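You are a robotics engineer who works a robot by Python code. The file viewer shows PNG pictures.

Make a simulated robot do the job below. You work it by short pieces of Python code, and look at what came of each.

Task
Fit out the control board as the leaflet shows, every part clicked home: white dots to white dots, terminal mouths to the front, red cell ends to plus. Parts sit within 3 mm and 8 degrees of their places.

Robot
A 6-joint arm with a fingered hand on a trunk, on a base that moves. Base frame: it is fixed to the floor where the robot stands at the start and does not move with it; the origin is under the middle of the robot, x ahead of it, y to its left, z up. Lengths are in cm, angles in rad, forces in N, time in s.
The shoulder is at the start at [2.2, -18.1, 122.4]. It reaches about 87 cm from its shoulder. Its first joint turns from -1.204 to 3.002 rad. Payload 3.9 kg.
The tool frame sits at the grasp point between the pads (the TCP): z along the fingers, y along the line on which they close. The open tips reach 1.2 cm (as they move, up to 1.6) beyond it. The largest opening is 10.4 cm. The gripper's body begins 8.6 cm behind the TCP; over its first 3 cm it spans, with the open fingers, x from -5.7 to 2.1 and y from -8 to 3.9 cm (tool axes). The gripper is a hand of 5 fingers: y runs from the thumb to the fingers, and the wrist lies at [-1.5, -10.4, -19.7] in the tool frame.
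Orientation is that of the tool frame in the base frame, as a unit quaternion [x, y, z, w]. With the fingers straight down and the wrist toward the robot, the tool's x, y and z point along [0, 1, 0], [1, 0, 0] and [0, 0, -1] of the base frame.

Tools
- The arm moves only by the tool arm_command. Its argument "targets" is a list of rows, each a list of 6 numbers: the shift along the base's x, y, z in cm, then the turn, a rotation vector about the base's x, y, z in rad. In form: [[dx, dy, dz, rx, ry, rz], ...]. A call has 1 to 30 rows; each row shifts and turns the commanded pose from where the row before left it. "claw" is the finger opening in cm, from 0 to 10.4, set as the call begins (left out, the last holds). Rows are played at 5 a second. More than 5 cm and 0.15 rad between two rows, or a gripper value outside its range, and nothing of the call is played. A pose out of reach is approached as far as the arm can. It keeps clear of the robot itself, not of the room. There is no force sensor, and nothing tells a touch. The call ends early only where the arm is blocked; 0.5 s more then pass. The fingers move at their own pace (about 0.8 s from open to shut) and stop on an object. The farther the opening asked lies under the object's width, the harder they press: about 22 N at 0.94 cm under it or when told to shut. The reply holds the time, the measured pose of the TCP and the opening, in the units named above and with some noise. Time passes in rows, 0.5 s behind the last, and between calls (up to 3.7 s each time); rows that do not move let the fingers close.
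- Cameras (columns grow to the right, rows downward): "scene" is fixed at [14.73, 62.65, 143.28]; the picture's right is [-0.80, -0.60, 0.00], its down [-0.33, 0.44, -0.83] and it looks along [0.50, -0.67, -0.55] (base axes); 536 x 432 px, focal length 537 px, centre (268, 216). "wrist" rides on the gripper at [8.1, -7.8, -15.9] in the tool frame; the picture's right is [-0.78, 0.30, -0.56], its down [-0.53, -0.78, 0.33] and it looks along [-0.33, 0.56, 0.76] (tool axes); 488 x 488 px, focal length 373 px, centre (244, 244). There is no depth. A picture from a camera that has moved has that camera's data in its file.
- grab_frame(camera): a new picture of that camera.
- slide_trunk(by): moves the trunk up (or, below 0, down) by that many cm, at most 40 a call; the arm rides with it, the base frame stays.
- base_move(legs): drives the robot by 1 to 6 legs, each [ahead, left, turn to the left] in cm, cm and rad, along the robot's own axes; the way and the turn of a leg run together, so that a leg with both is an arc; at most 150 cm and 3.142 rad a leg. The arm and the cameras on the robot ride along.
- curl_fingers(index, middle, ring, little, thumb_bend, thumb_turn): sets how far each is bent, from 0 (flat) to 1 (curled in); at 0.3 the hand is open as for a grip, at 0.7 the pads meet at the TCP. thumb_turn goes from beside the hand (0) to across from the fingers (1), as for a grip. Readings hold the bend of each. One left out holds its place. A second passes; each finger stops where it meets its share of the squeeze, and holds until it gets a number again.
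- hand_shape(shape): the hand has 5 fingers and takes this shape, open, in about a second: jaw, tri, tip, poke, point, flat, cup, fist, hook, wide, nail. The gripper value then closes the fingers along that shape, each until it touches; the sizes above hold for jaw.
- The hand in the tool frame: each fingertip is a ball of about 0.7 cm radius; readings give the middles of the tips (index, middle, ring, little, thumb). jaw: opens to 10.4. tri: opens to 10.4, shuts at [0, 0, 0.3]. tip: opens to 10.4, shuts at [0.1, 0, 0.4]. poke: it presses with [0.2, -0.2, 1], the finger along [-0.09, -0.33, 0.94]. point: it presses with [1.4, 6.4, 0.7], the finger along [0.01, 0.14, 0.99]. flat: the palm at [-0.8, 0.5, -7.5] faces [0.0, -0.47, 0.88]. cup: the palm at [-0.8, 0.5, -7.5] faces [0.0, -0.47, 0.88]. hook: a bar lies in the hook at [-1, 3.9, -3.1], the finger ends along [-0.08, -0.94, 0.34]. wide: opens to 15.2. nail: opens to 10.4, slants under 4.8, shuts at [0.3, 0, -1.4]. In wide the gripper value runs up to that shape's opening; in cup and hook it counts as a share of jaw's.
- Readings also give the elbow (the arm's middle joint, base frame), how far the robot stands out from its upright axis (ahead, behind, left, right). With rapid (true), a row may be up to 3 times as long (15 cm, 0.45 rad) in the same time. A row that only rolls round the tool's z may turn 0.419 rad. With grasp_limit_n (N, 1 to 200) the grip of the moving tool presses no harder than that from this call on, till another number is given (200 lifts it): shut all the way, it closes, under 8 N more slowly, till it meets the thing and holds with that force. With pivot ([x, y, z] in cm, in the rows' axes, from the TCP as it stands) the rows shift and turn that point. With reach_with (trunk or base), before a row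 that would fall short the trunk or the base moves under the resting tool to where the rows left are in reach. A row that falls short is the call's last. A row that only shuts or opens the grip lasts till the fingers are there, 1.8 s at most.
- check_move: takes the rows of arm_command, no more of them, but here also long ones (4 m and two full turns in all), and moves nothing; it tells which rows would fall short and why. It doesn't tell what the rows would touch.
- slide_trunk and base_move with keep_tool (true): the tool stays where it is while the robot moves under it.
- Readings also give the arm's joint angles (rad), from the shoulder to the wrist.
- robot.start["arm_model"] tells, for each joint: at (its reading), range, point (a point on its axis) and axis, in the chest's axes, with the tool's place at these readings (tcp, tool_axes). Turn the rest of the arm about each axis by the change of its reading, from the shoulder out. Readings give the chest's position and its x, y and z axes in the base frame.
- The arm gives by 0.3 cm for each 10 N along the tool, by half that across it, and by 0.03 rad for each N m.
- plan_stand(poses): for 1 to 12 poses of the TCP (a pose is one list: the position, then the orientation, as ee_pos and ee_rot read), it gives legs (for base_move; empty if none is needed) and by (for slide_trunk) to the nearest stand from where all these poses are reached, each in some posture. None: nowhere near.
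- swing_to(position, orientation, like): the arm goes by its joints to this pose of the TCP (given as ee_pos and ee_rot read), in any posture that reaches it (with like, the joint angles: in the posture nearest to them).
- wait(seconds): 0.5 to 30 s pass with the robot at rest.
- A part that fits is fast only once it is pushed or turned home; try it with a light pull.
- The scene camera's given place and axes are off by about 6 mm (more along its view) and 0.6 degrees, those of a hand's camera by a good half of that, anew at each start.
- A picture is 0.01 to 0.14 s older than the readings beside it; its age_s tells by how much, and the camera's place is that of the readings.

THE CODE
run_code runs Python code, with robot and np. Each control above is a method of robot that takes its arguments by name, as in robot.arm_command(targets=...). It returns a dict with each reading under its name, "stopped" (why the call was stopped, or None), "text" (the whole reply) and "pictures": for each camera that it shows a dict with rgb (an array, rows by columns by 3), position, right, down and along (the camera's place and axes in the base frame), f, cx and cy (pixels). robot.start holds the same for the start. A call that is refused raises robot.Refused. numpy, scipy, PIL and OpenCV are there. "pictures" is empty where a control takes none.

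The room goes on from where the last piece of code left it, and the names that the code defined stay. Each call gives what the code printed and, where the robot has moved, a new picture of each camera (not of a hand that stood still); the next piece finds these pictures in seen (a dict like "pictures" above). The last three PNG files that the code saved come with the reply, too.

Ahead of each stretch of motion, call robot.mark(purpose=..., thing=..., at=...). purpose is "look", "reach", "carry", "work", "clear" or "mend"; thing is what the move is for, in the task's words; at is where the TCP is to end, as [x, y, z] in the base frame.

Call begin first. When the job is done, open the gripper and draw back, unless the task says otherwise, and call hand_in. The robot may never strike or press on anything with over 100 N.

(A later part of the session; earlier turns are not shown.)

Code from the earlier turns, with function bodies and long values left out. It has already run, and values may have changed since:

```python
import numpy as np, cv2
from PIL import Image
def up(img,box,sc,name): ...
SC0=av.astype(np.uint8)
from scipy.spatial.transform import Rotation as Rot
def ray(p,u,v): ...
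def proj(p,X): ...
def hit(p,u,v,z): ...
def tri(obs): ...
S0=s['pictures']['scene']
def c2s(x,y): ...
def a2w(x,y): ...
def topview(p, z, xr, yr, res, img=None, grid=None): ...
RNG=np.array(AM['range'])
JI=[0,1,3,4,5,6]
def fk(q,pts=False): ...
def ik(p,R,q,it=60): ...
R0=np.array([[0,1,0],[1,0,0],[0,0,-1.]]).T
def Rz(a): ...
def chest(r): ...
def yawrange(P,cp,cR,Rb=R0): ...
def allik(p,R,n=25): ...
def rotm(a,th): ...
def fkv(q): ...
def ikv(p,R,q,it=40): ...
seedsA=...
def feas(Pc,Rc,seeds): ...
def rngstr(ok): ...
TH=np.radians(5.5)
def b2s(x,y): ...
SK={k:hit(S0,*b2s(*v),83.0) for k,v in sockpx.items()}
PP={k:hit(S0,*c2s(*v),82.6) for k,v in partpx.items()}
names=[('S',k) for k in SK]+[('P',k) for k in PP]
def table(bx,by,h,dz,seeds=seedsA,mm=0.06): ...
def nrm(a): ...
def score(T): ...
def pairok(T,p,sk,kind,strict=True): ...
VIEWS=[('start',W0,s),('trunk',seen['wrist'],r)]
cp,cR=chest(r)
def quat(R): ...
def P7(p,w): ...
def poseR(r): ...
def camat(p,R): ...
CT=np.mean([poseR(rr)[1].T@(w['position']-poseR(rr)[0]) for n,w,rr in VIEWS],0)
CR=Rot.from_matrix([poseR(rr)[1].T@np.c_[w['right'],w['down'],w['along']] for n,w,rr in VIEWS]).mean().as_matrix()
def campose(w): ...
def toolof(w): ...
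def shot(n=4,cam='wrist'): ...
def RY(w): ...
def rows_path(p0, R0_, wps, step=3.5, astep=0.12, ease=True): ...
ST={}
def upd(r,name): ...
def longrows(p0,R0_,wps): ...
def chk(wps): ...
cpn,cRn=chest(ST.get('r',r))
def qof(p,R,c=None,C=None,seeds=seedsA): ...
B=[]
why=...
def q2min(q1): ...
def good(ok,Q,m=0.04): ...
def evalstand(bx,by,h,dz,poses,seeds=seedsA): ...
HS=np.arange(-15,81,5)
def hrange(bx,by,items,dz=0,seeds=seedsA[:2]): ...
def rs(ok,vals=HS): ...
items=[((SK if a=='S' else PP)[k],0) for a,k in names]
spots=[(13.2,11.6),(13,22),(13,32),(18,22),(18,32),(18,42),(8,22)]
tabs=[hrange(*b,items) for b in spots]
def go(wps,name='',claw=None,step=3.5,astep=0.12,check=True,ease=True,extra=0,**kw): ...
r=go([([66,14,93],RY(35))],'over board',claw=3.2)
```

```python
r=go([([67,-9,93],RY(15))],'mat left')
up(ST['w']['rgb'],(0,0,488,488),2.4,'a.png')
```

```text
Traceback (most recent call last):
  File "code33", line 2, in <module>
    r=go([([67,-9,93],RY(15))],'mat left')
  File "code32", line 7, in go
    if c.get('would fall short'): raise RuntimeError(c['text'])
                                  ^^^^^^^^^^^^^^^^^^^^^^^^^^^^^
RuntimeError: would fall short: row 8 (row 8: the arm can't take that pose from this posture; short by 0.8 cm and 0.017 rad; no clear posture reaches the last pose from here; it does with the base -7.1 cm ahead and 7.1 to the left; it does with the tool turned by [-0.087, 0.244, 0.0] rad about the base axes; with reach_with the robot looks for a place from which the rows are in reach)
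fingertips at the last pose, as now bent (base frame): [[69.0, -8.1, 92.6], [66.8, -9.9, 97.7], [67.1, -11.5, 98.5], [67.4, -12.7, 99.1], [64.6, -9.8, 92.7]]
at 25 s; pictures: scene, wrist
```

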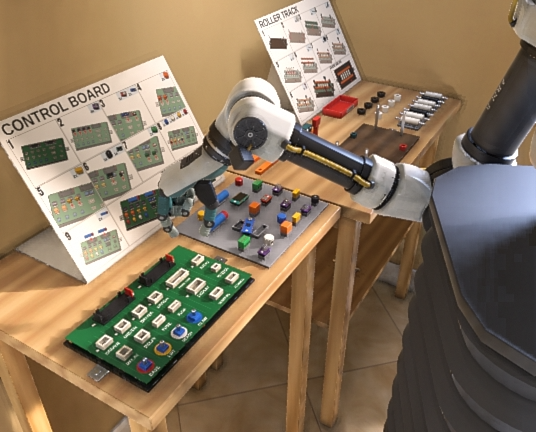

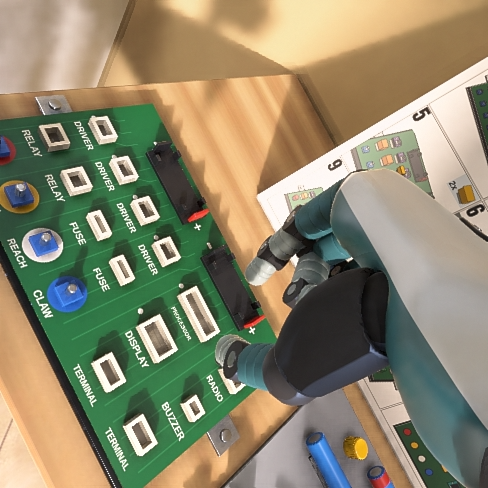

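```python
def sigmin(Q):
    pc,Rc,P,A=fkv(Q)
    J=np.concatenate([np.cross(A,pc[:,None]-P)/30,A],2)
    return np.linalg.svd(J,compute_uv=False)[:,-1]
def showmap(w,zs,c=None,C=None,xs=range(84,57,-3),ys=range(33,-27,-3)):
    if c is None:c,C=chest(ST['r'])
    for z in zs:
        G=np.array([[x,y,z] for x in xs for y in ys],float)
        ok,Q=feas((G-c)@C,np.tile(C.T@RY(w),(len(G),1,1)),seedsA)
        g=ok&(Q[:,1]>q2min(Q[:,0]));sg=sigmin(Q)
        print('z',z,'yaw',w,'\n    ',''.join('%4d'%y for y in ys))
        for i,x in enumerate(xs):print('%4d'%x,''.join(('%4d'%(sg[k]*100) if g[k] else '   b' if ok[k] else '   .') for k in range(i*len(ys),(i+1)*len(ys))))
showmap(0,[83,87,91]);showmap(15,[93])
```

```text
z 83 yaw 0 
       33  30  27  24  21  18  15  12   9   6   3   0  -3  -6  -9 -12 -15 -18 -21 -24
  84    .   .   .   .   3  14  19  23  25  27  28  28  28  27  25  23  20  17  13   8
  81    .   .   1  14  21  25  29  31  34  35  36  35  34  32  30  28  25  23  20  17
  78    .  11  19  24  28  32  35  37  39  41  42  41  39  36  34  31  28  25  22  19
  75    b   b  26  30  33  36  38  40  42  43  43  43  41  39  36  32  29  25  22  19
  72    b   b   b  34  36  38  40  41  42  43  43  43  43  41  37  33  29  25  21  18
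  69    b   b   b   b  38  39  41  42  43  43  43  43  42  42  37  33  28  23  19  15
  66    b   b   b   b   b   b   b  42  42  43  43  42  42  40  36  31  25  20  15  11
  63    b   b   b   b   b   b   b   b  41  42  42  41  40  37  33  28  22  16  10   5
  60    .   .   b   b   b   b   b   b   b  41  41  40  38  35  31  25  18  12   6   2
z 87 yaw 0 
       33  30  27  24  21  18  15  12   9   6   3   0  -3  -6  -9 -12 -15 -18 -21 -24
  84    .   .   .  12  19  24  27  30  32  33  34  34  33  31  29  27  25  22  19  16
  81    .   9  18  24  28  32  35  37  39  40  40  39  38  36  33  31  28  25  22  20
  78    b  21  27  31  34  37  40  42  43  44  44  43  41  39  35  32  29  26  22  20
  75    b   b  32  36  38  41  42  44  45  45  45  44  42  39  36  32  28  24  20  17
  72    b   b   b  38  40  42  43  44  44  44  44  42  40  38  34  29  25  20  15  12
  69    b   b   b   b   b  43  43  44  44  43  42  40  38  35  30  25  20  14   8   4
  66    b   b   b   b   b   b   b  43  42  42  40  38  35  31  27  21  13   5   .   .
  63    .   b   b   b   b   b   b   b  41  40  38  36  33  28  23  16   6   .   .   .
  60    .   .   .   b   b   b   b   b   b  38  37  34  30  26  19  11   .   .   .   .
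z 91 yaw 0 
       33  30  27  24  21  18  15  12   9   6   3   0  -3  -6  -9 -12 -15 -18 -21 -24
  84    .   .  14  21  26  30  33  35  36  37  37  37  35  34  32  29  27  24  21  19
  81   10  19  25  30  33  36  39  41  42  42  42  41  39  36  34  31  28  25  22  20
  78    b  28  32  36  39  41  43  44  45  45  44  42  39  36  33  30  26  22  19  16
  75    b   b   b  40  42  44  45  45  45  44  43  40  37  34  30  26  21  16  12   7
  72    b   b   b   b  44  45  45  45  44  42  40  38  34  30  26  20  14   5   .   .
  69    b   b   b   b   b  44  44  43  42  40  38  35  31  26  21  13   .   .   .   .
  66    b   b   b   b   b   b   b  42  40  38  35  32  28  22  15   .   .   .   .   .
  63    .   .   b   b   b   b   b   b  38  36  33  29  25  18   8   .   .   .   .   .
  60    .   .   .   .   b   b   b   b   b  34  31  27  22  15   .   .   .   .   .   .
z 93 yaw 15 
       33  30  27  24  21  18  15  12   9   6   3   0  -3  -6  -9 -12 -15 -18 -21 -24
  84    .  14  21  26  30  33  35  36  37  37  36  34  33  31  28  26  23  21  18  16
  81   19  25  30  34  37  39  41  42  42  41  40  38  35  32  30  27  24  21  19  17
  78   28  33  37  40  43  45  46  46  45  43  41  38  35  32  28  24  21  17  15  13
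  75    b   b  41  44  46  46  46  45  44  41  39  36  32  28  24  19  13   7   .   .
  72    b   b   b  45  46  46  45  43  41  39  36  32  28  24  17   9   .   .   .   .
  69    b   b   b   b  45  44  43  41  38  36  33  29  24  18   8   .   .   .   .   .
  66    b   b   b   b   b  42  41  38  36  33  29  25  20  10   .   .   .   .   .   .
  63    .   .   b   b   b   b   b  36  33  30  27  22  15   .   .   .   .   .   .   .
  60    .   .   .   b   b   b   b   b  31  28  24  19  11   .   .   .   .   .   .   .
at 25 s; pictures: none, as the robot has not moved
```

```python
r=go([([73,-5,92],RY(15))],'mat left')
up(ST['w']['rgb'],(0,0,488,488),2.4,'a.png')
r=go([([74.5,-19,89],RY(0))],'over dA')
up(ST['w']['rgb'],(0,0,488,488),2.4,'b.png')
```

```text
mat left #7 t 26.7 tcp [72.797 -4.742 92.006] ee [72.7, -4.88, 92.07] rot [ 0.21 -0.05 20.34] w 3.2 stop None
over dA #8 t 28.4 tcp [ 74.491 -18.981  88.92 ] ee [74.36, -19.0, 89.06] rot [-0.05  0.28  5.47] w 3.2 stop None
at 28 s; pictures: scene, wrist, a.png, b.png
```

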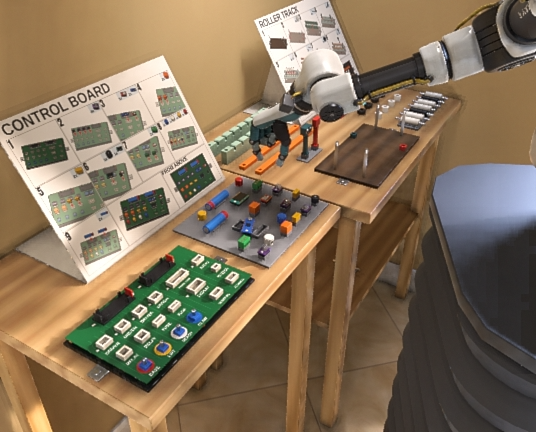

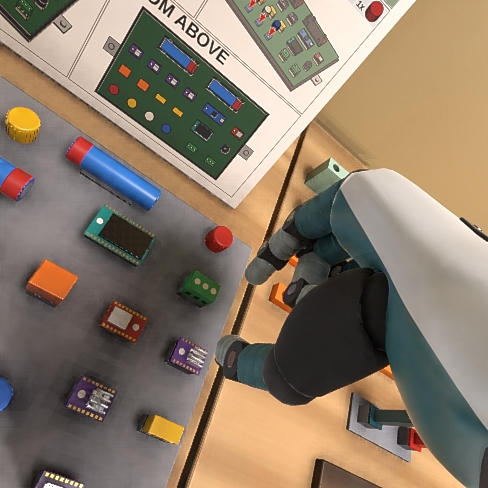

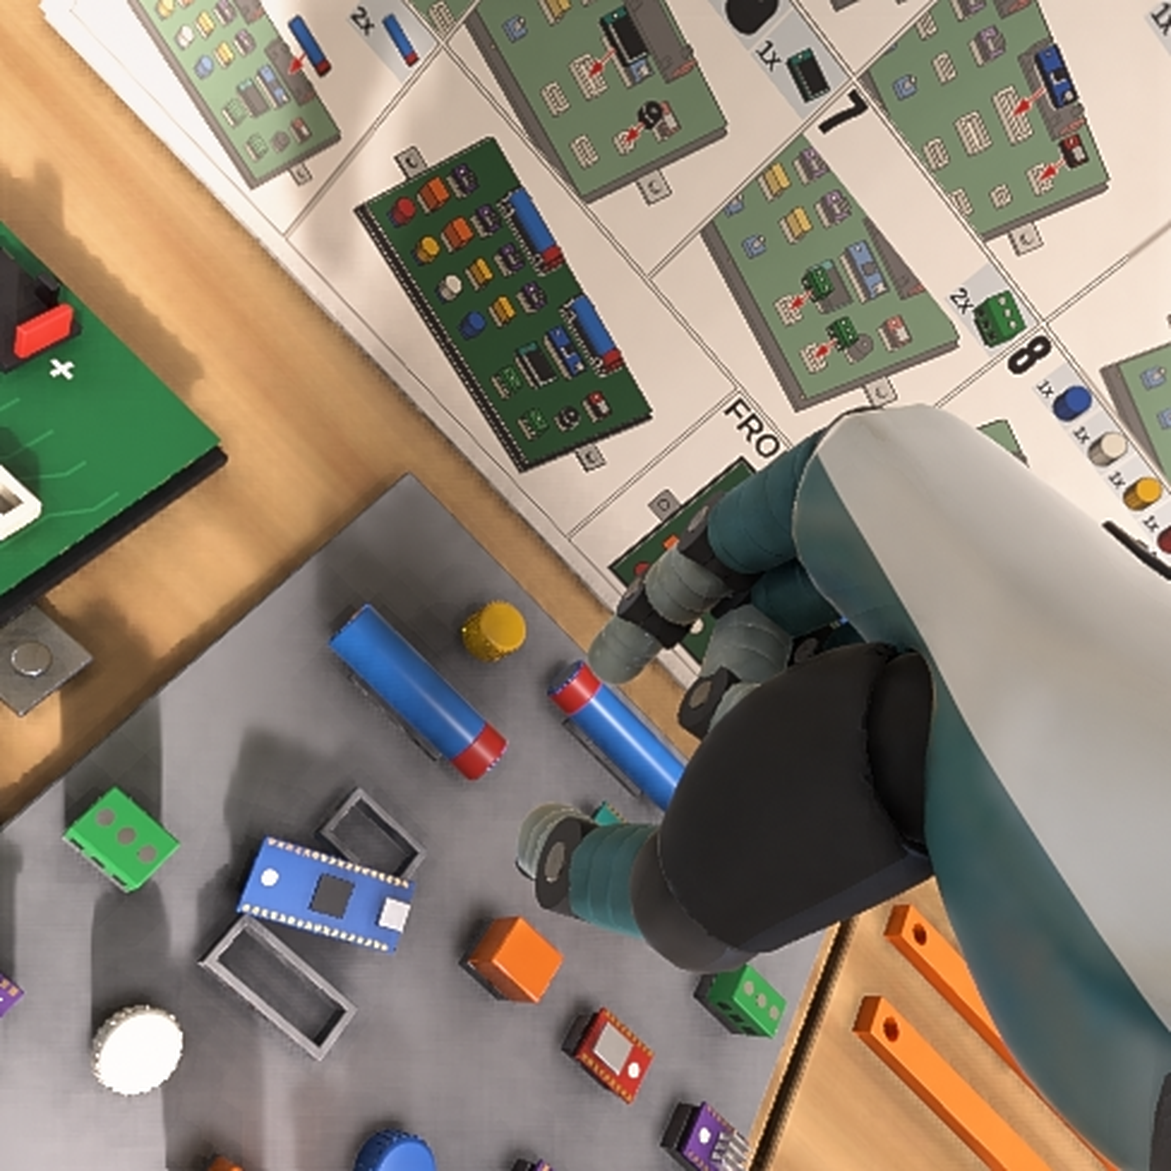

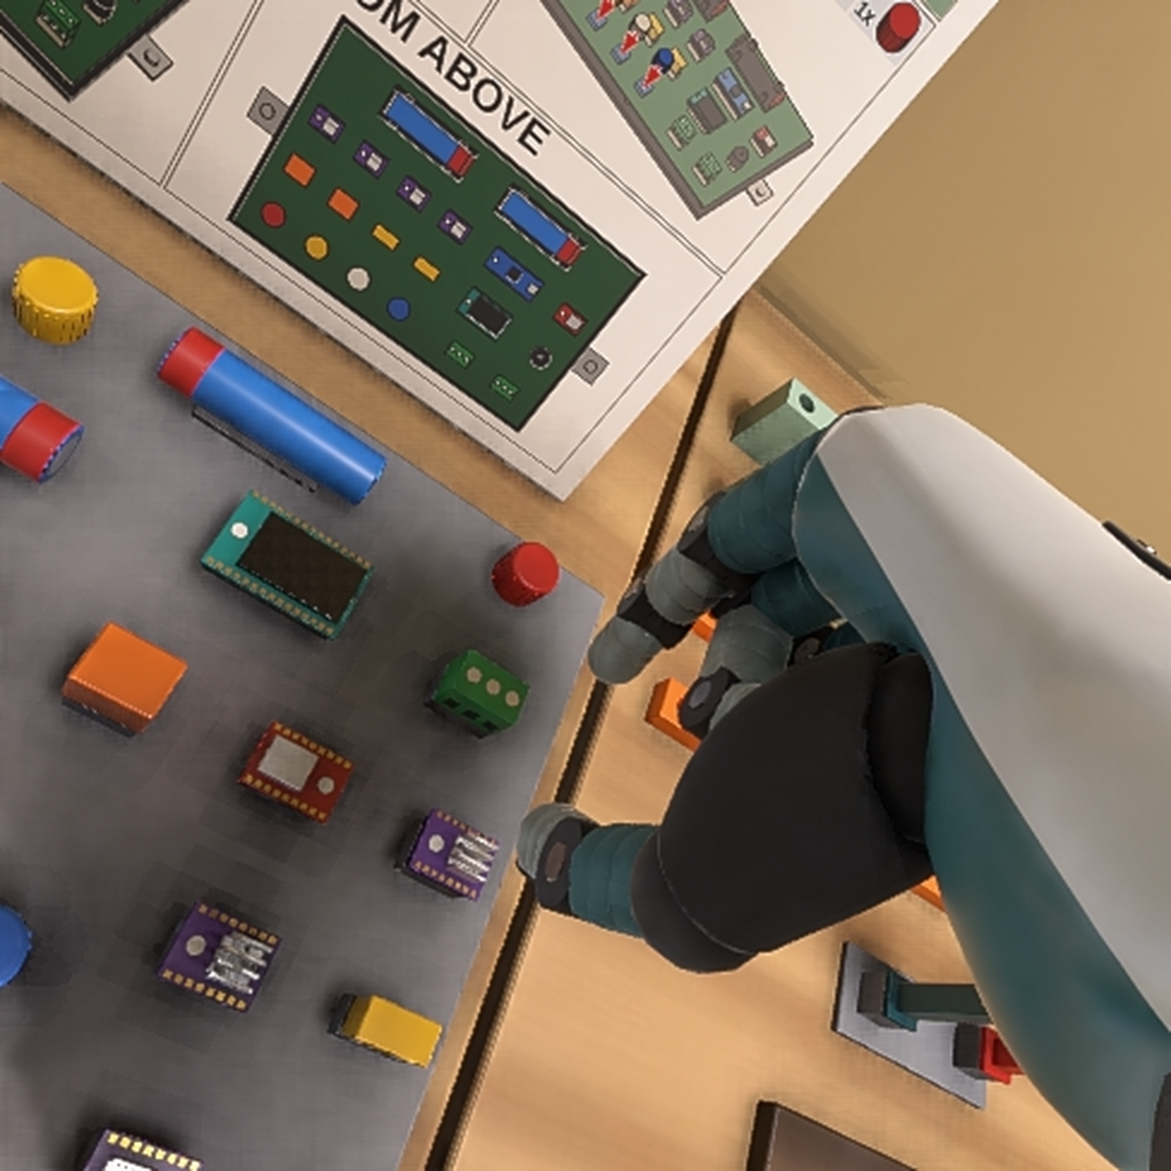

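```python
def crop(img,cx,cy,h,sc,interp=cv2.INTER_CUBIC):
    M=np.array([[sc,0,-(cx-h)*sc+0.5*sc-0.5],[0,sc,-(cy-h)*sc+0.5*sc-0.5]])
    return cv2.warpAffine(img,M,(int(2*h*sc),int(2*h*sc)),flags=interp)
def sheet(ims,nc,name):
    h=max(i.shape[0] for i in ims);w=max(i.shape[1] for i in ims);nr=(len(ims)+nc-1)//nc
    S=np.zeros((nr*h,nc*w,3),np.uint8)
    for k,i in enumerate(ims):S[k//nc*h:k//nc*h+i.shape[0],k%nc*w:k%nc*w+i.shape[1]]=i
    Image.fromarray(S).save(name)
V=lambda i:VIEWS[i][1]
im=V(6)['rgb']
sheet([crop(im,x,y,36,8) for x,y in[(160,240),(178,328),(112,262),(55,270)]],2,'a.png')
sheet([crop(V(8)['rgb'],190,355,24,12),crop(V(8)['rgb'],92,398,30,9.6),crop(V(7)['rgb'],292,470,24,12),crop(V(7)['rgb'],135,378,52,5.53)],2,'b.png')
g=lambda a:(255*(a/255.)**0.55).astype(np.uint8)
sheet([g(crop(im,232,290,48,6)),g(crop(im,176,182,48,6)),g(crop(V(3)['rgb'],240,142,36,8)),g(crop(V(4)['rgb'],222,178,36,8))],2,'c.png')
```

```text
at 28 s; pictures: a.png, b.png, c.png
```

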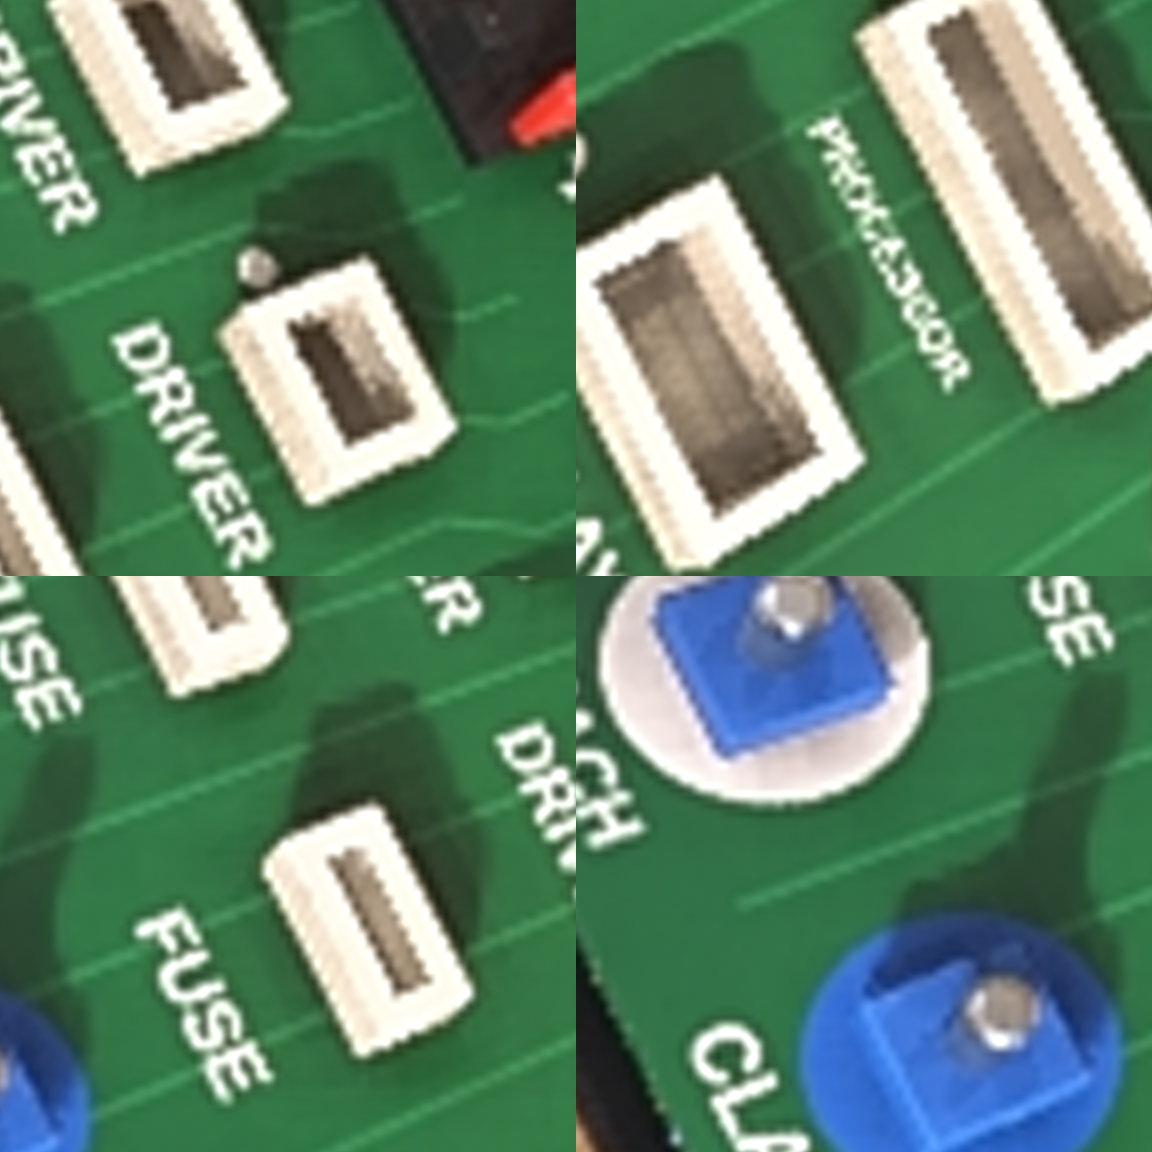

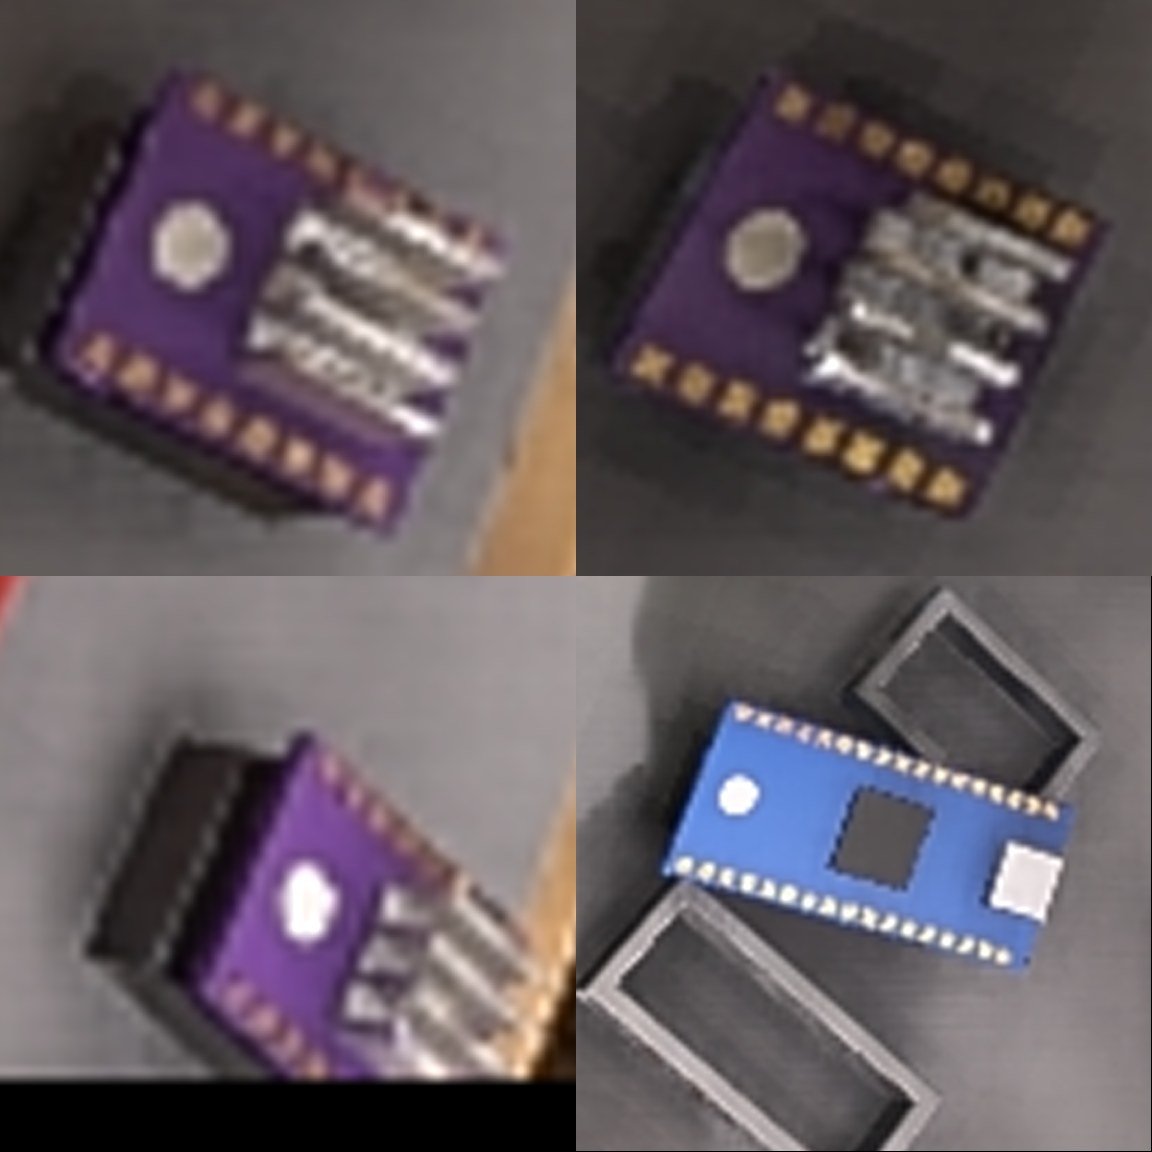

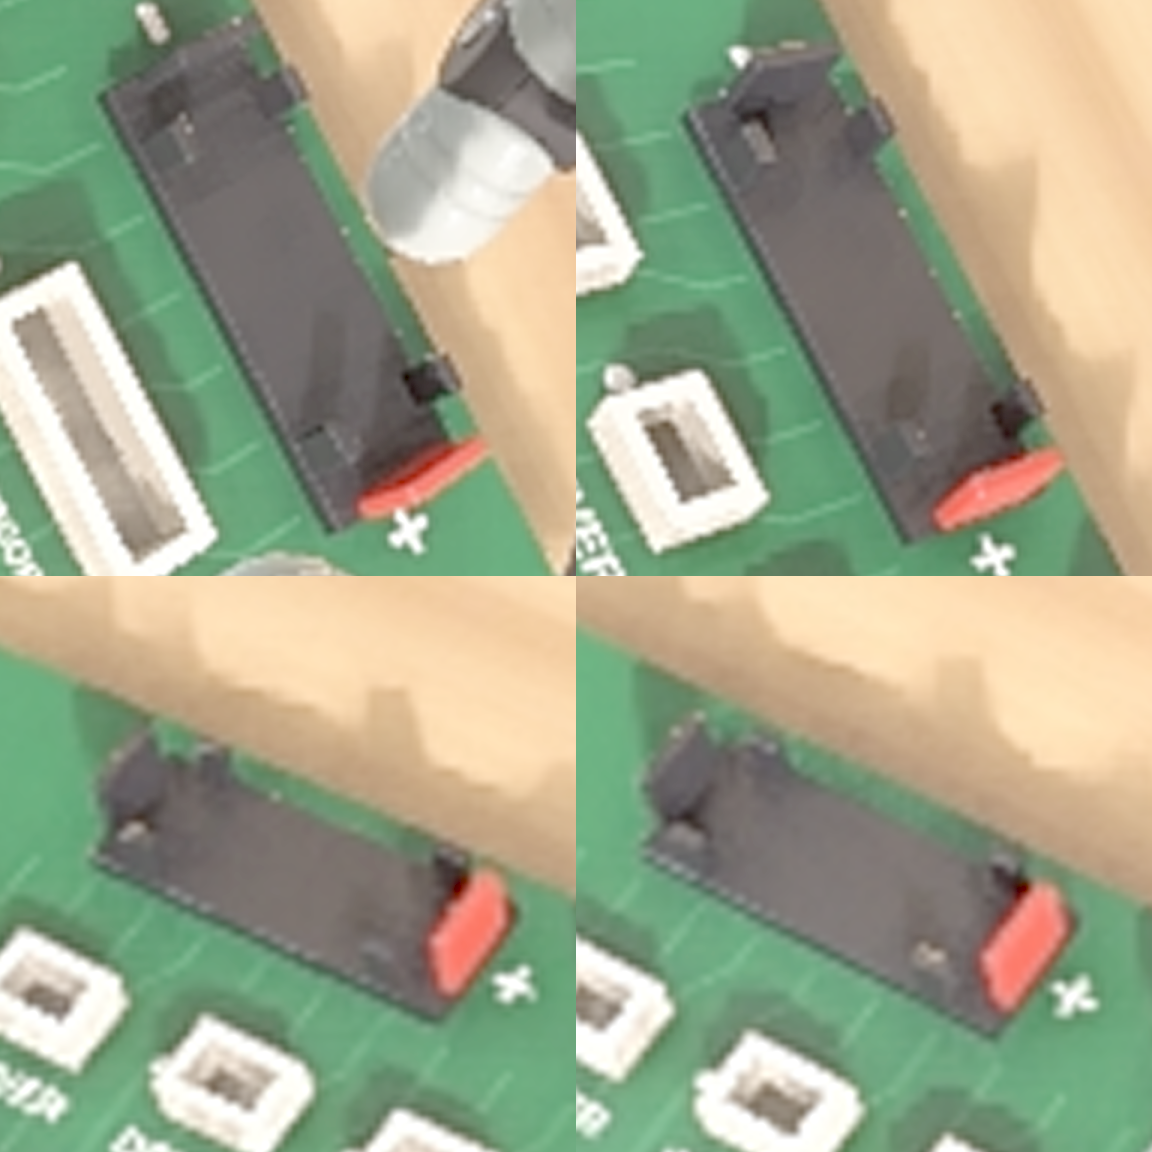

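```python
print(V(8)['position'],seen['wrist']['position'])
print(tri([(V(6),253/1.0*0+604/2.4,793/2.4),(V(7),62/2.4,369/2.4)]))
print(tri([(V(6),474/2.4,544/2.4),(V(3),120+741/5,100+285/5)]))
print(tri([(V(7),291/2.4,235/2.4),(V(6),0,0)])[0])
print('leaf',tri([(V(7),568/2.4,537/2.4),(V(8),164/2.4,186/2.4)]))
print('leaf',tri([(V(7),591/2.4,457/2.4),(V(8),151/2.4,58/2.4)]))
print('leaf',tri([(V(7),664/2.4,504/2.4),(V(8),266/2.4,110/2.4)]))
print('dA',tri([(V(7),705/2.4,1135/2.4),(V(8),436/2.4,843/2.4)]))
print('radio',tri([(V(7),634/2.4,1070/2.4),(V(8),326/2.4,786/2.4)]))
for i in range(9):
    Image.fromarray(V(i)['rgb']).save('v%d.jpg'%i)
sheet([cv2.resize(V(i)['rgb'],None,fx=1.2,fy=1.2,interpolation=cv2.INTER_CUBIC) for i in(1,2,3,4)],2,'a.png')
```

```text
[ 66.05 -11.63 104.75] [ 66.05 -11.63 104.75]
(array([74.481, 11.572, 81.431]), [array([-0.1,  0.2]), array([ 0.2, -0.2])])
(array([73.79 , 22.098, 80.547]), [array([-2.3,  2.2]), array([ 0.3, -2.3])])
[ 45.706  -9.607 130.615]
leaf (array([86.332, -2.178, 80.486]), [array([-0.7,  0.7]), array([ 0.8, -1.1])])
leaf (array([87.587, -0.254, 83.063]), [array([-0.9,  0.8]), array([ 0.9, -1.4])])
leaf (array([88.258, -3.452, 83.923]), [array([-0.9,  0.8]), array([ 0.9, -1.3])])
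dA (array([ 73.69 , -19.664,  81.605]), [array([-0.3,  0.8]), array([ 0.4, -1. ])])
radio (array([ 73.388, -16.291,  81.468]), [array([-0.4,  0.8]), array([ 0.5, -1.1])])
at 28 s; pictures: a.png
```

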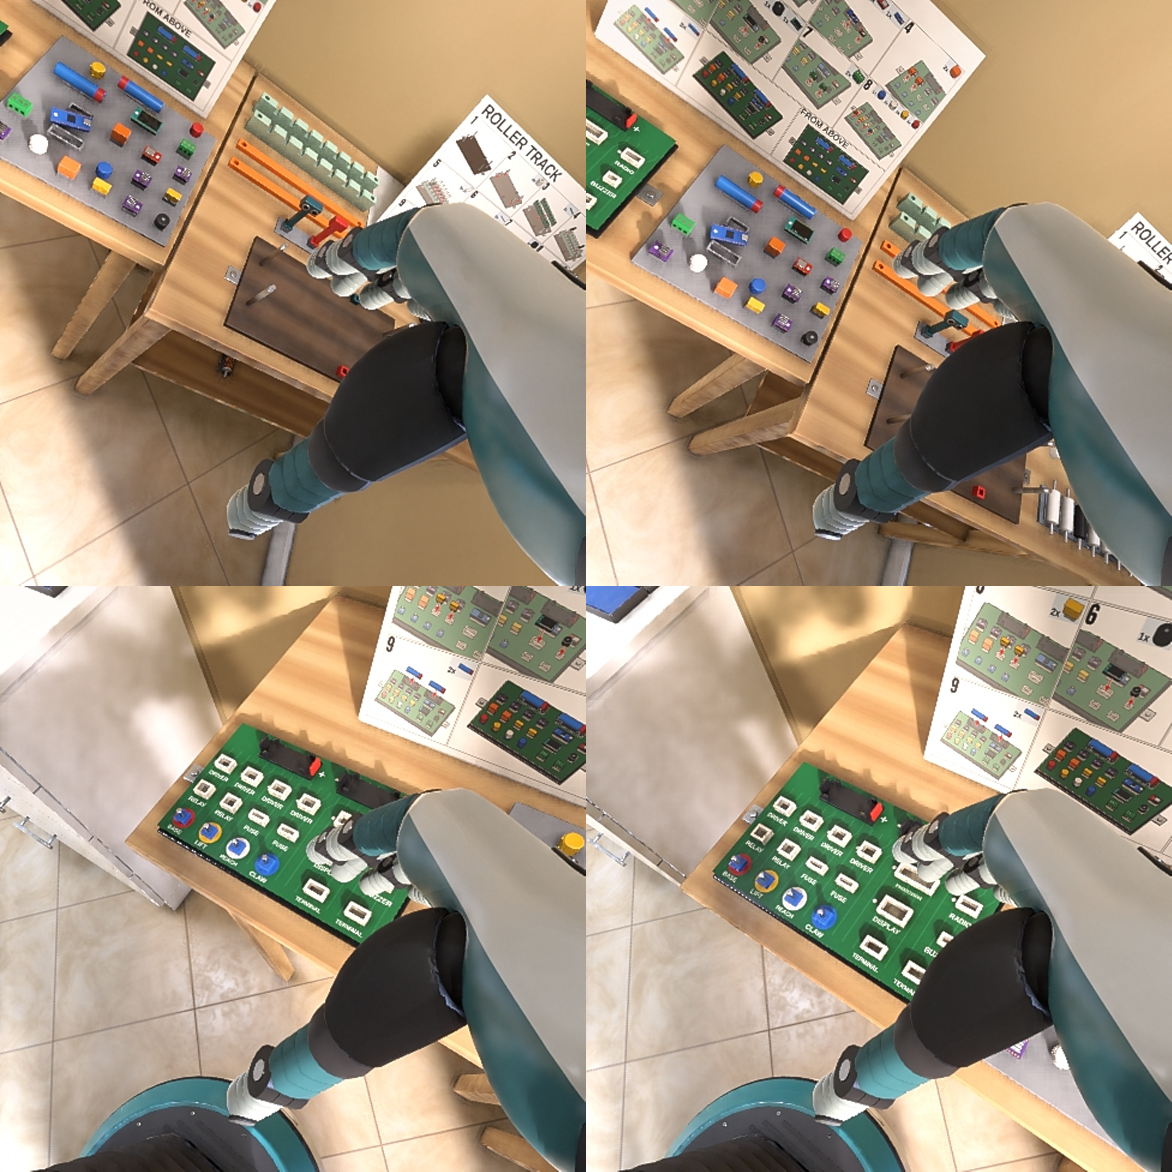

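```python
from scipy.optimize import least_squares
from scipy import sparse
def handmask(kind):
    m=np.zeros((488,488),np.uint8)
    if kind=='jaw':
        cv2.fillPoly(m,[np.array([(250,215),(290,185),(345,165),(385,163),(488,225),(488,488),(430,488),(385,400),(380,375),(290,420),(215,455),(183,445),(186,410),(255,360),(275,310),(320,272),(275,252),(252,232)])],1)
    else:
        cv2.fillPoly(m,[np.array([(238,270),(285,215),(345,165),(385,163),(488,225),(488,488),(435,488),(385,375),(300,412),(260,398),(212,380),(208,335),(235,328),(268,335),(280,295),(245,292)])],1)
    return m
MK={'jaw':handmask('jaw'),'tip':handmask('tip')}
def maskof(i):
    if i=='S':return np.zeros((432,536),np.uint8)
    return MK['jaw' if i<=5 else 'tip']
CAM={i:dict(V(i)) for i in range(len(VIEWS))};CAM['S']=dict(S0);CAM['S']['rgb']=SC0
def gray(c):
    if 'g' not in c: c['g']=np.sqrt(c['rgb'].astype(np.float32)@np.array([.4,.3,.3],np.float32))
    return c['g']
def basis(n):
    a=np.array([np.sin(TH),-np.cos(TH),0]);a=a-n*(a@n);a/=np.linalg.norm(a);return a,np.cross(a,n)
def rect(c,X,n,hw,hh,res,img=None):
    a,b=basis(n);U,W=np.meshgrid(np.arange(-hw,hw+1)*res,np.arange(-hh,hh+1)*res)
    uv=proj(c,X+U[...,None]*a+W[...,None]*b).astype(np.float32)-0.5
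    return cv2.remap(gray(c) if img is None else img,uv[...,0],uv[...,1],cv2.INTER_LINEAR,borderMode=cv2.BORDER_REPLICATE),uv
def gsd(c,X,n):
    d=X-c['position'];z=d@c['along'];return z/c['f']/np.sqrt(max(abs(d@n)/np.linalg.norm(d),0.2))
def inview(i,uv,c=None):
    m=maskof(i);h,w=m.shape
    if uv[...,0].min()<0 or uv[...,1].min()<0 or uv[...,0].max()>w-1 or uv[...,1].max()>h-1:return False
    return not m[uv[...,1].astype(int),uv[...,0].astype(int)].any()
def match(L,i,search,cam=None):
    c=CAM[i] if cam is None else cam;c0=CAM[L['ref']];X=L['X'];n=L['n']
    if (X-c['position'])@c['along']<3:return None
    g0,g1=gsd(c0,X,n),gsd(c,X,n);res=min(g0,g1)*0.6
    if max(g0,g1)>min(L['hw'],L['hh'])/1.8:return None
    hw,hh=int(L['hw']/res),int(L['hh']/res);sr=int(search/res)+2
    # reference patch about the point of the reference ray
    d=ray(c0,*L['uv']);Xr=c0['position']+d*((X-c0['position'])@n)/(d@n)
    _,uv=rect(c,Xr,n,hw,hh,res)
    if not inview(i,uv):return None
    T,_=rect(c0,Xr,n,hw+6,hh+6,res);I,_=rect(c,Xr,n,hw+sr+6,hh+sr+6,res)
    gm=max(g0,g1)*0.75
    T=cv2.GaussianBlur(T,(0,0),np.sqrt(gm**2-(0.55*g0)**2)/res)[6:-6,6:-6];I=cv2.GaussianBlur(I,(0,0),np.sqrt(gm**2-(0.55*g1)**2)/res)[6:-6,6:-6]
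    S=cv2.matchTemplate(I,T,cv2.TM_CCOEFF_NORMED);y,x=np.unravel_index(S.argmax(),S.shape)
    if x in(0,S.shape[1]-1) or y in(0,S.shape[0]-1):return None
    gx=(S[y,x+1]-S[y,x-1])/2;gy=(S[y+1,x]-S[y-1,x])/2
    H=np.array([[S[y,x+1]+S[y,x-1]-2*S[y,x],(S[y+1,x+1]+S[y-1,x-1]-S[y+1,x-1]-S[y-1,x+1])/4],[0,S[y+1,x]+S[y-1,x]-2*S[y,x]]]);H[1,0]=H[0,1]
    ev=np.linalg.eigvalsh(H)
    if ev[1]>-1e-4 or ev[1]/ev[0]<0.08:return None
    o=-np.linalg.solve(H,[gx,gy])
    if np.abs(o).max()>1.2:return None
    a,b=basis(n);Y=Xr+a*(x+o[0]-sr)*res+b*(y+o[1]-sr)*res
    return proj(c,Y),float(S[y,x])
UP=np.array([0,0,1.])
ln=np.radians(28);NL=np.array([-np.cos(ln)*np.cos(TH),-np.cos(ln)*np.sin(TH),np.sin(ln)]);PL=np.array([87.6,-0.25,83.06])
def planehit(c,u,v,P,n):
    d=ray(c,u,v);return c['position']+d*((P-c['position'])@n)/(d@n)
LM=[]
def addlm(ref,u,v,P,n,hw,hh,grp,name=''):
    LM.append(dict(ref=ref,uv=np.array([u,v],float),X=planehit(CAM[ref],u,v,np.array(P,float),n),n=n,hw=hw,hh=hh,grp=grp,name=name,obs={}))
for ref,poly in((7,[(25,0),(488,0),(488,205),(385,155),(340,160),(260,235)]),(8,[(0,0),(400,0),(232,195),(0,35)]),(3,[(335,0),(488,0),(488,165),(305,108)])):
    m=np.zeros((488,488),np.uint8);cv2.fillPoly(m,[np.array(poly)],1);m=cv2.erode(m*(1-maskof(ref)),np.ones((25,25),np.uint8),borderValue=0)
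    for u,v in cv2.goodFeaturesToTrack(gray(CAM[ref]),45,0.02,17,mask=m,blockSize=9)[:,0]:addlm(ref,u+.5,v+.5,PL,NL,1.0,1.0,'leaf')
lab6={'d1':(203,326),'d2':(252,423),'d3':(304,522),'d4':(355,624),'r1':(78,344),'r2':(133,451),'f1':(188,561),'f2':(244,671),'kw':(41,608),'kb':(104,731),'proc':(435,777),'disp':(329,838),'t1':(204,925),'t2':(279,1078),'buzz':(415,1010),'radio':(514,932)}
for k,(x,y) in lab6.items():
    a_=basis(UP)[0];X=planehit(CAM[6],x/2.4,y/2.4,np.array([0,0,81.2]),UP)
    for o in((0,) if k in('f1','f2','kb','radio') else(-0.55,0.55)):
        u,v=proj(CAM[6],X+a_*o);addlm(6,u,v,[0,0,81.2],UP,0.8 if o else 1.0,0.42,'board',k)
for x,y,nm,h in[(474,545,'plus1',.45),(604,794,'plus2',.45),(337,746,'dotdisp',.42)]:addlm(6,x/2.4,y/2.4,[0,0,81.2],UP,h,h,'board',nm)
for ref,x,y,z,hw,hh,nm in[(8,436,843,81.6,.36,.4,'dA'),(8,196,945,81.6,.36,.4,'dB'),(8,326,786,81.6,.4,.5,'radio'),(8,239,530,81.6,.5,.6,'disp'),(7,269,877,81.6,.6,.6,'proc'),(7,333,896,81.65,.7,.6,'procchip'),(8,288,763,81.75,.65,.6,'radiocan'),(8,492,687,82.3,.9,.38,'tA'),(7,127,835,82.3,.9,.38,'tB')]:
    addlm(ref,x/2.4,y/2.4,[0,0,z],UP,hw,hh,'mat',nm)
def matchall(ids,search,thr=0.85):
    for L in LM:
        for i in ids:
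            L['obs'].pop(i,None)
            if i==L['ref']:L['obs'][i]=L['uv'];continue
            m=match(L,i,search)
            if m and m[1]>thr:L['obs'][i]=m[0]
matchall(list(CAM),1.3,0.88)
for i in CAM:print(i,{g_:sum(i in L['obs'] for L in LM if L['grp']==g_) for g_ in('leaf','board','mat')})
```

```text
0 {'leaf': 3, 'board': 0, 'mat': 5}
1 {'leaf': 35, 'board': 0, 'mat': 6}
2 {'leaf': 98, 'board': 2, 'mat': 6}
3 {'leaf': 55, 'board': 18, 'mat': 0}
4 {'leaf': 57, 'board': 22, 'mat': 0}
5 {'leaf': 0, 'board': 2, 'mat': 0}
6 {'leaf': 0, 'board': 31, 'mat': 0}
7 {'leaf': 65, 'board': 1, 'mat': 6}
8 {'leaf': 38, 'board': 0, 'mat': 6}
S {'leaf': 65, 'board': 16, 'mat': 0}
at 28 s; pictures: none, as the robot has not moved
```

```python
RAW={i:campose(V(i)) for i in range(len(VIEWS))};RAW['S']=campose(S0)
BA=dict(m=np.zeros(6),d={})
def applyc(i,m,d):
    c,M=RAW[i]
    if i!='S': c=c+M@m[:3];M=M@Rot.from_rotvec(m[3:]).as_matrix()
    return c+d[:3],Rot.from_rotvec(d[3:]).as_matrix()@M
def setcam(i):
    c,M=applyc(i,BA['m'],BA['d'].get(i,np.zeros(6)))
    CAM[i].update(position=c,right=M[:,0],down=M[:,1],along=M[:,2])
def bundle(ids,sp=0.05,sr=0.0012,verbose=True):
    Ls=[L for L in LM if sum(i in ids for i in L['obs'])>=2]
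    O={i:[(j,*L['obs'][i]) for j,L in enumerate(Ls) if i in L['obs']] for i in ids}
    O={i:np.array(o) for i,o in O.items() if len(o)};ids=list(O);n=len(ids)
    x0=np.r_[BA['m'],np.concatenate([BA['d'].get(i,np.zeros(6)) for i in ids]),np.concatenate([L['X'] for L in Ls])]
    off=6+6*n
    def resid(x):
        m=x[:6];X=x[off:].reshape(-1,3);out=[];pr=[m[:3]/0.3,m[3:]/0.005]
        for k,i in enumerate(ids):
            d=x[6+6*k:12+6*k];c,M=applyc(i,m,d);o=O[i];Y=(X[o[:,0].astype(int)]-c)@M;C=CAM[i]
            e=(np.c_[C['cx']+C['f']*Y[:,0]/Y[:,2],C['cy']+C['f']*Y[:,1]/Y[:,2]]-o[:,1:])/0.2
            nn=np.linalg.norm(e,axis=1,keepdims=True)+1e-9
            out.append((e*np.sqrt(4*np.log1p(nn**2/4))/nn).ravel())
            pr+=[d[:3]/(0.7 if i=='S' else sp),d[3:]/(0.01 if i=='S' else sr)]
        return np.concatenate(out+pr)
    rows=[];cols=[];r0=0
    for k,i in enumerate(ids):
        for j in O[i][:,0].astype(int):
            for rr in(r0,r0+1):
                cs=list(range(6))+list(range(6+6*k,12+6*k))+list(range(off+3*j,off+3*j+3));rows+=[rr]*len(cs);cols+=cs
            r0+=2
    rows+=list(range(r0,r0+off));cols+=list(range(off))
    from scipy.optimize._numdiff import approx_derivative,group_columns
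    Sp=sparse.csr_matrix((np.ones(len(rows)),(rows,cols)));gr=group_columns(Sp)
    x=x0.copy();lam=1e-4;f=resid(x)
    for it in range(40):
        J=approx_derivative(resid,x,method='2-point',abs_step=1e-6,f0=f,sparsity=(Sp,gr));H=(J.T@J).toarray();g_=J.T@f
        while True:
            dx=-np.linalg.solve(H+lam*np.diag(np.diag(H))+1e-6*np.eye(len(x)),g_);f2=resid(x+dx)
            if f2@f2<f@f or lam>1e3:break
            lam*=10
        gain=f@f-f2@f2;x=x+dx;f=f2;lam=max(lam/10,1e-9)
        if gain<1e-2:break
    BA['m']=x[:6];BA['cov']=np.linalg.inv(H+1e-6*np.eye(len(x)))[:6,:6]
    for k,i in enumerate(ids):BA['d'][i]=x[6+6*k:12+6*k]
    for i in CAM:setcam(i)
    for j,L in enumerate(Ls):L['X']=x[off+3*j:off+3*j+3];L['ok']=True
    if verbose:
        print('it',it,'mount',BA['m'][:3],np.degrees(BA['m'][3:]),'sd',np.sqrt(np.diag(BA['cov']))[:3],np.degrees(np.sqrt(np.diag(BA['cov']))[3:]))
        for i in ids:
            e=np.array([np.linalg.norm(proj(CAM[i],L['X'])-L['obs'][i]) for L in Ls if i in L['obs']])
            print(i,len(e),'med %.2f'%np.median(e),'out',(e>1).sum(),BA['d'][i][:3],np.degrees(BA['d'][i][3:]))
def prune(thr=1.0):
    for L in LM:
        for i in list(L['obs']):
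            if i!=L['ref'] and np.linalg.norm(proj(CAM[i],L['X'])-L['obs'][i])>thr:del L['obs'][i]
def fitplane(grp):
    X=np.array([L['X'] for L in LM if L['grp']==grp and len(L['obs'])>=3]);keep=np.ones(len(X),bool)
    for it in range(5):
        c=X[keep].mean(0);n=np.linalg.svd(X[keep]-c)[2][2];n*=np.sign(n[2]);d=(X-c)@n;keep=np.abs(d)<max(3*np.median(np.abs(d))*1.5,0.02)
    print(grp,c,n,'rms',d[keep].std(),keep.sum(),len(X));return c,n
bundle(list(CAM))
PL,NL=fitplane('leaf');PB,_=fitplane('board')
for L in LM:
    if L['grp']=='leaf':L['n']=NL;L['X']=planehit(CAM[L['ref']],*L['uv'],PL,NL)
    if L['grp']=='board':L['X']=planehit(CAM[L['ref']],*L['uv'],PB,UP)
matchall(list(CAM),0.4,0.85);bundle(list(CAM),verbose=False);prune();bundle(list(CAM))
PL,NL=fitplane('leaf');PB,_=fitplane('board')
for L in LM:
    if L['grp']=='mat':print(L['name'],L['X'],list(L['obs']))
```

```text
it 20 mount [-0.254  0.071 -0.285] [ 0.161 -0.511 -0.146] sd [0.065 0.117 0.075] [0.062 0.081 0.063]
0 8 med 0.05 out 0 [-0.012 -0.027 -0.017] [-0.05   0.046 -0.023]
1 41 med 0.05 out 1 [-0.003 -0.02  -0.014] [-0.042  0.033 -0.047]
2 106 med 0.07 out 1 [-0.002  0.035  0.039] [-0.002 -0.069  0.026]
3 71 med 0.04 out 0 [0.038 0.033 0.03 ] [-0.017 -0.097  0.056]
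4 79 med 0.04 out 0 [ 0.022 -0.01  -0.022] [ 0.043 -0.009  0.   ]
5 2 med 0.10 out 0 [-0.023 -0.004 -0.   ] [-0.005  0.031  0.006]
6 25 med 0.04 out 0 [ 0.001  0.006 -0.024] [ 0.013  0.032 -0.075]
7 70 med 0.04 out 0 [ 0.007 -0.077 -0.042] [0.01  0.061 0.022]
8 42 med 0.04 out 0 [-0.028  0.067  0.054] [ 0.075 -0.032  0.017]
S 81 med 0.07 out 1 [-0.001 -0.479 -0.569] [0.343 0.521 0.161]
leaf [89.004  1.241 87.981] [-0.861 -0.09   0.5  ] rms 0.028263896978584783 99 102
board [64.464 23.084 81.559] [-0.001 -0.002  1.   ] rms 0.02908296289326018 21 21
it 0 mount [-0.257  0.055 -0.287] [ 0.152 -0.514 -0.143] sd [0.064 0.115 0.075] [0.062 0.08  0.062]
0 7 med 0.05 out 0 [-0.011 -0.025 -0.015] [-0.039  0.045 -0.034]
1 40 med 0.06 out 0 [ 0.003 -0.017 -0.015] [-0.04   0.034 -0.05 ]
2 111 med 0.07 out 0 [-0.008  0.033  0.041] [-0.002 -0.073  0.03 ]
3 74 med 0.04 out 0 [0.038 0.034 0.032] [-0.024 -0.093  0.059]
4 76 med 0.04 out 0 [ 0.023 -0.012 -0.023] [ 0.04  -0.009  0.006]
5 2 med 0.08 out 0 [-0.022  0.    -0.001] [0.    0.029 0.006]
6 25 med 0.05 out 0 [ 0.001  0.007 -0.026] [ 0.013  0.03  -0.073]
7 70 med 0.04 out 0 [ 0.004 -0.084 -0.043] [0.011 0.057 0.03 ]
8 43 med 0.04 out 0 [-0.028  0.065  0.052] [ 0.073 -0.027  0.016]
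S 122 med 0.06 out 0 [-0.053 -0.467 -0.55 ] [0.371 0.496 0.162]
leaf [88.975  2.751 88.19 ] [-0.862 -0.091  0.499] rms 0.026262764175223857 110 111
board [64.47  23.104 81.541] [-0.002 -0.002  1.   ] rms 0.025659262732101593 21 21
dA [ 73.191 -19.081  81.845] [0, 1, 2, 7, 8]
dB [ 68.267 -15.185  81.87 ] [0, 1, 2, 8]
radio [ 72.813 -15.696  81.876] [0, 1, 2, 7, 8]
disp [77.24  -9.988 81.76 ] [0, 1, 2, 8]
proc [68.705 -3.21  81.752] [2, 7, 'S']
procchip [69.594 -4.86  81.802] [0, 1, 2, 7, 'S']
radiocan [ 72.689 -14.543  82.134] [7, 8]
tA [ 77.575 -18.087  82.596] [1, 2, 8]
tB [66.697  0.094 82.746] [2, 7]
at 28 s; pictures: none, as the robot has not moved
```

```python
TH=np.radians(6.03);RT=Rz(TH)
def T2B(X): return np.asarray(X,float)@RT.T
def B2T(X): return np.asarray(X,float)@RT
def tview(c,z,xr,yr,res,grid=1,gam=1.0,img=None):
    xs=np.arange(xr[1]-res/2,xr[0],-res);ys=np.arange(yr[1]-res/2,yr[0],-res)
    X,Y=np.meshgrid(xs,ys,indexing='ij')
    uv=proj(c,T2B(np.stack([X,Y,np.full_like(X,z)],-1))).astype(np.float32)-0.5
    im=cv2.remap(c['rgb'] if img is None else img,uv[...,0],uv[...,1],cv2.INTER_CUBIC)
    im=np.ascontiguousarray((255*(im/255.)**gam).astype(np.uint8))
    if grid:
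        for x in np.arange(np.ceil(xr[0]/grid)*grid,xr[1],grid):
            r_=int((xr[1]-x)/res);cv2.putText(im,'%g'%x,(0,r_+4),0,0.4,(255,0,255),1)
            for y in np.arange(np.ceil(yr[0]/grid)*grid,yr[1],grid):
                cv2.circle(im,(int((yr[1]-y)/res),r_),1,(255,0,255),-1)
        for y in np.arange(np.ceil(yr[0]/grid)*grid,yr[1],grid):
            cv2.putText(im,'%g'%y,(int((yr[1]-y)/res)-8,12),0,0.4,(255,0,255),1)
    return im
Image.fromarray(tview(CAM[6],81.54,(60,80),(-4,28),0.025)).save('a.png')
# true tool pose from refined camera
def CTtrue():
    m=BA['m'];return CT+CR@m[:3],CR@Rot.from_rotvec(m[3:]).as_matrix()
def tool(i):
    ct,cr=CTtrue();c,M=campose(CAM[i]);R=M@cr.T;return c-R@ct,R
def drawtips(i,h=70,sc=8,cx=245,cy=310,gam=0.8):
    im=crop(CAM[i]['rgb'],cx,cy,h,sc);im=np.ascontiguousarray((255*(im/255.)**gam).astype(np.uint8));p,R=tool(i)
    for f in np.array(VIEWS[i][2]['fingertips']):
        X=p+R@f;uv=proj(CAM[i],X);rad=0.7*372.8/np.linalg.norm(X-CAM[i]['position'])
        cv2.circle(im,tuple(int(v) for v in (uv-[cx-h,cy-h])*sc),int(rad*sc),(255,0,0),1)
    return im
Image.fromarray(drawtips(8)).save('b.png')
print(CTtrue())
```

```text
(array([  8.377,  -8.057, -15.855]), array([[-0.778, -0.538, -0.326],
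       [ 0.303, -0.775,  0.555],
       [-0.551,  0.333,  0.765]]))
at 28 s; pictures: a.png, b.png
```

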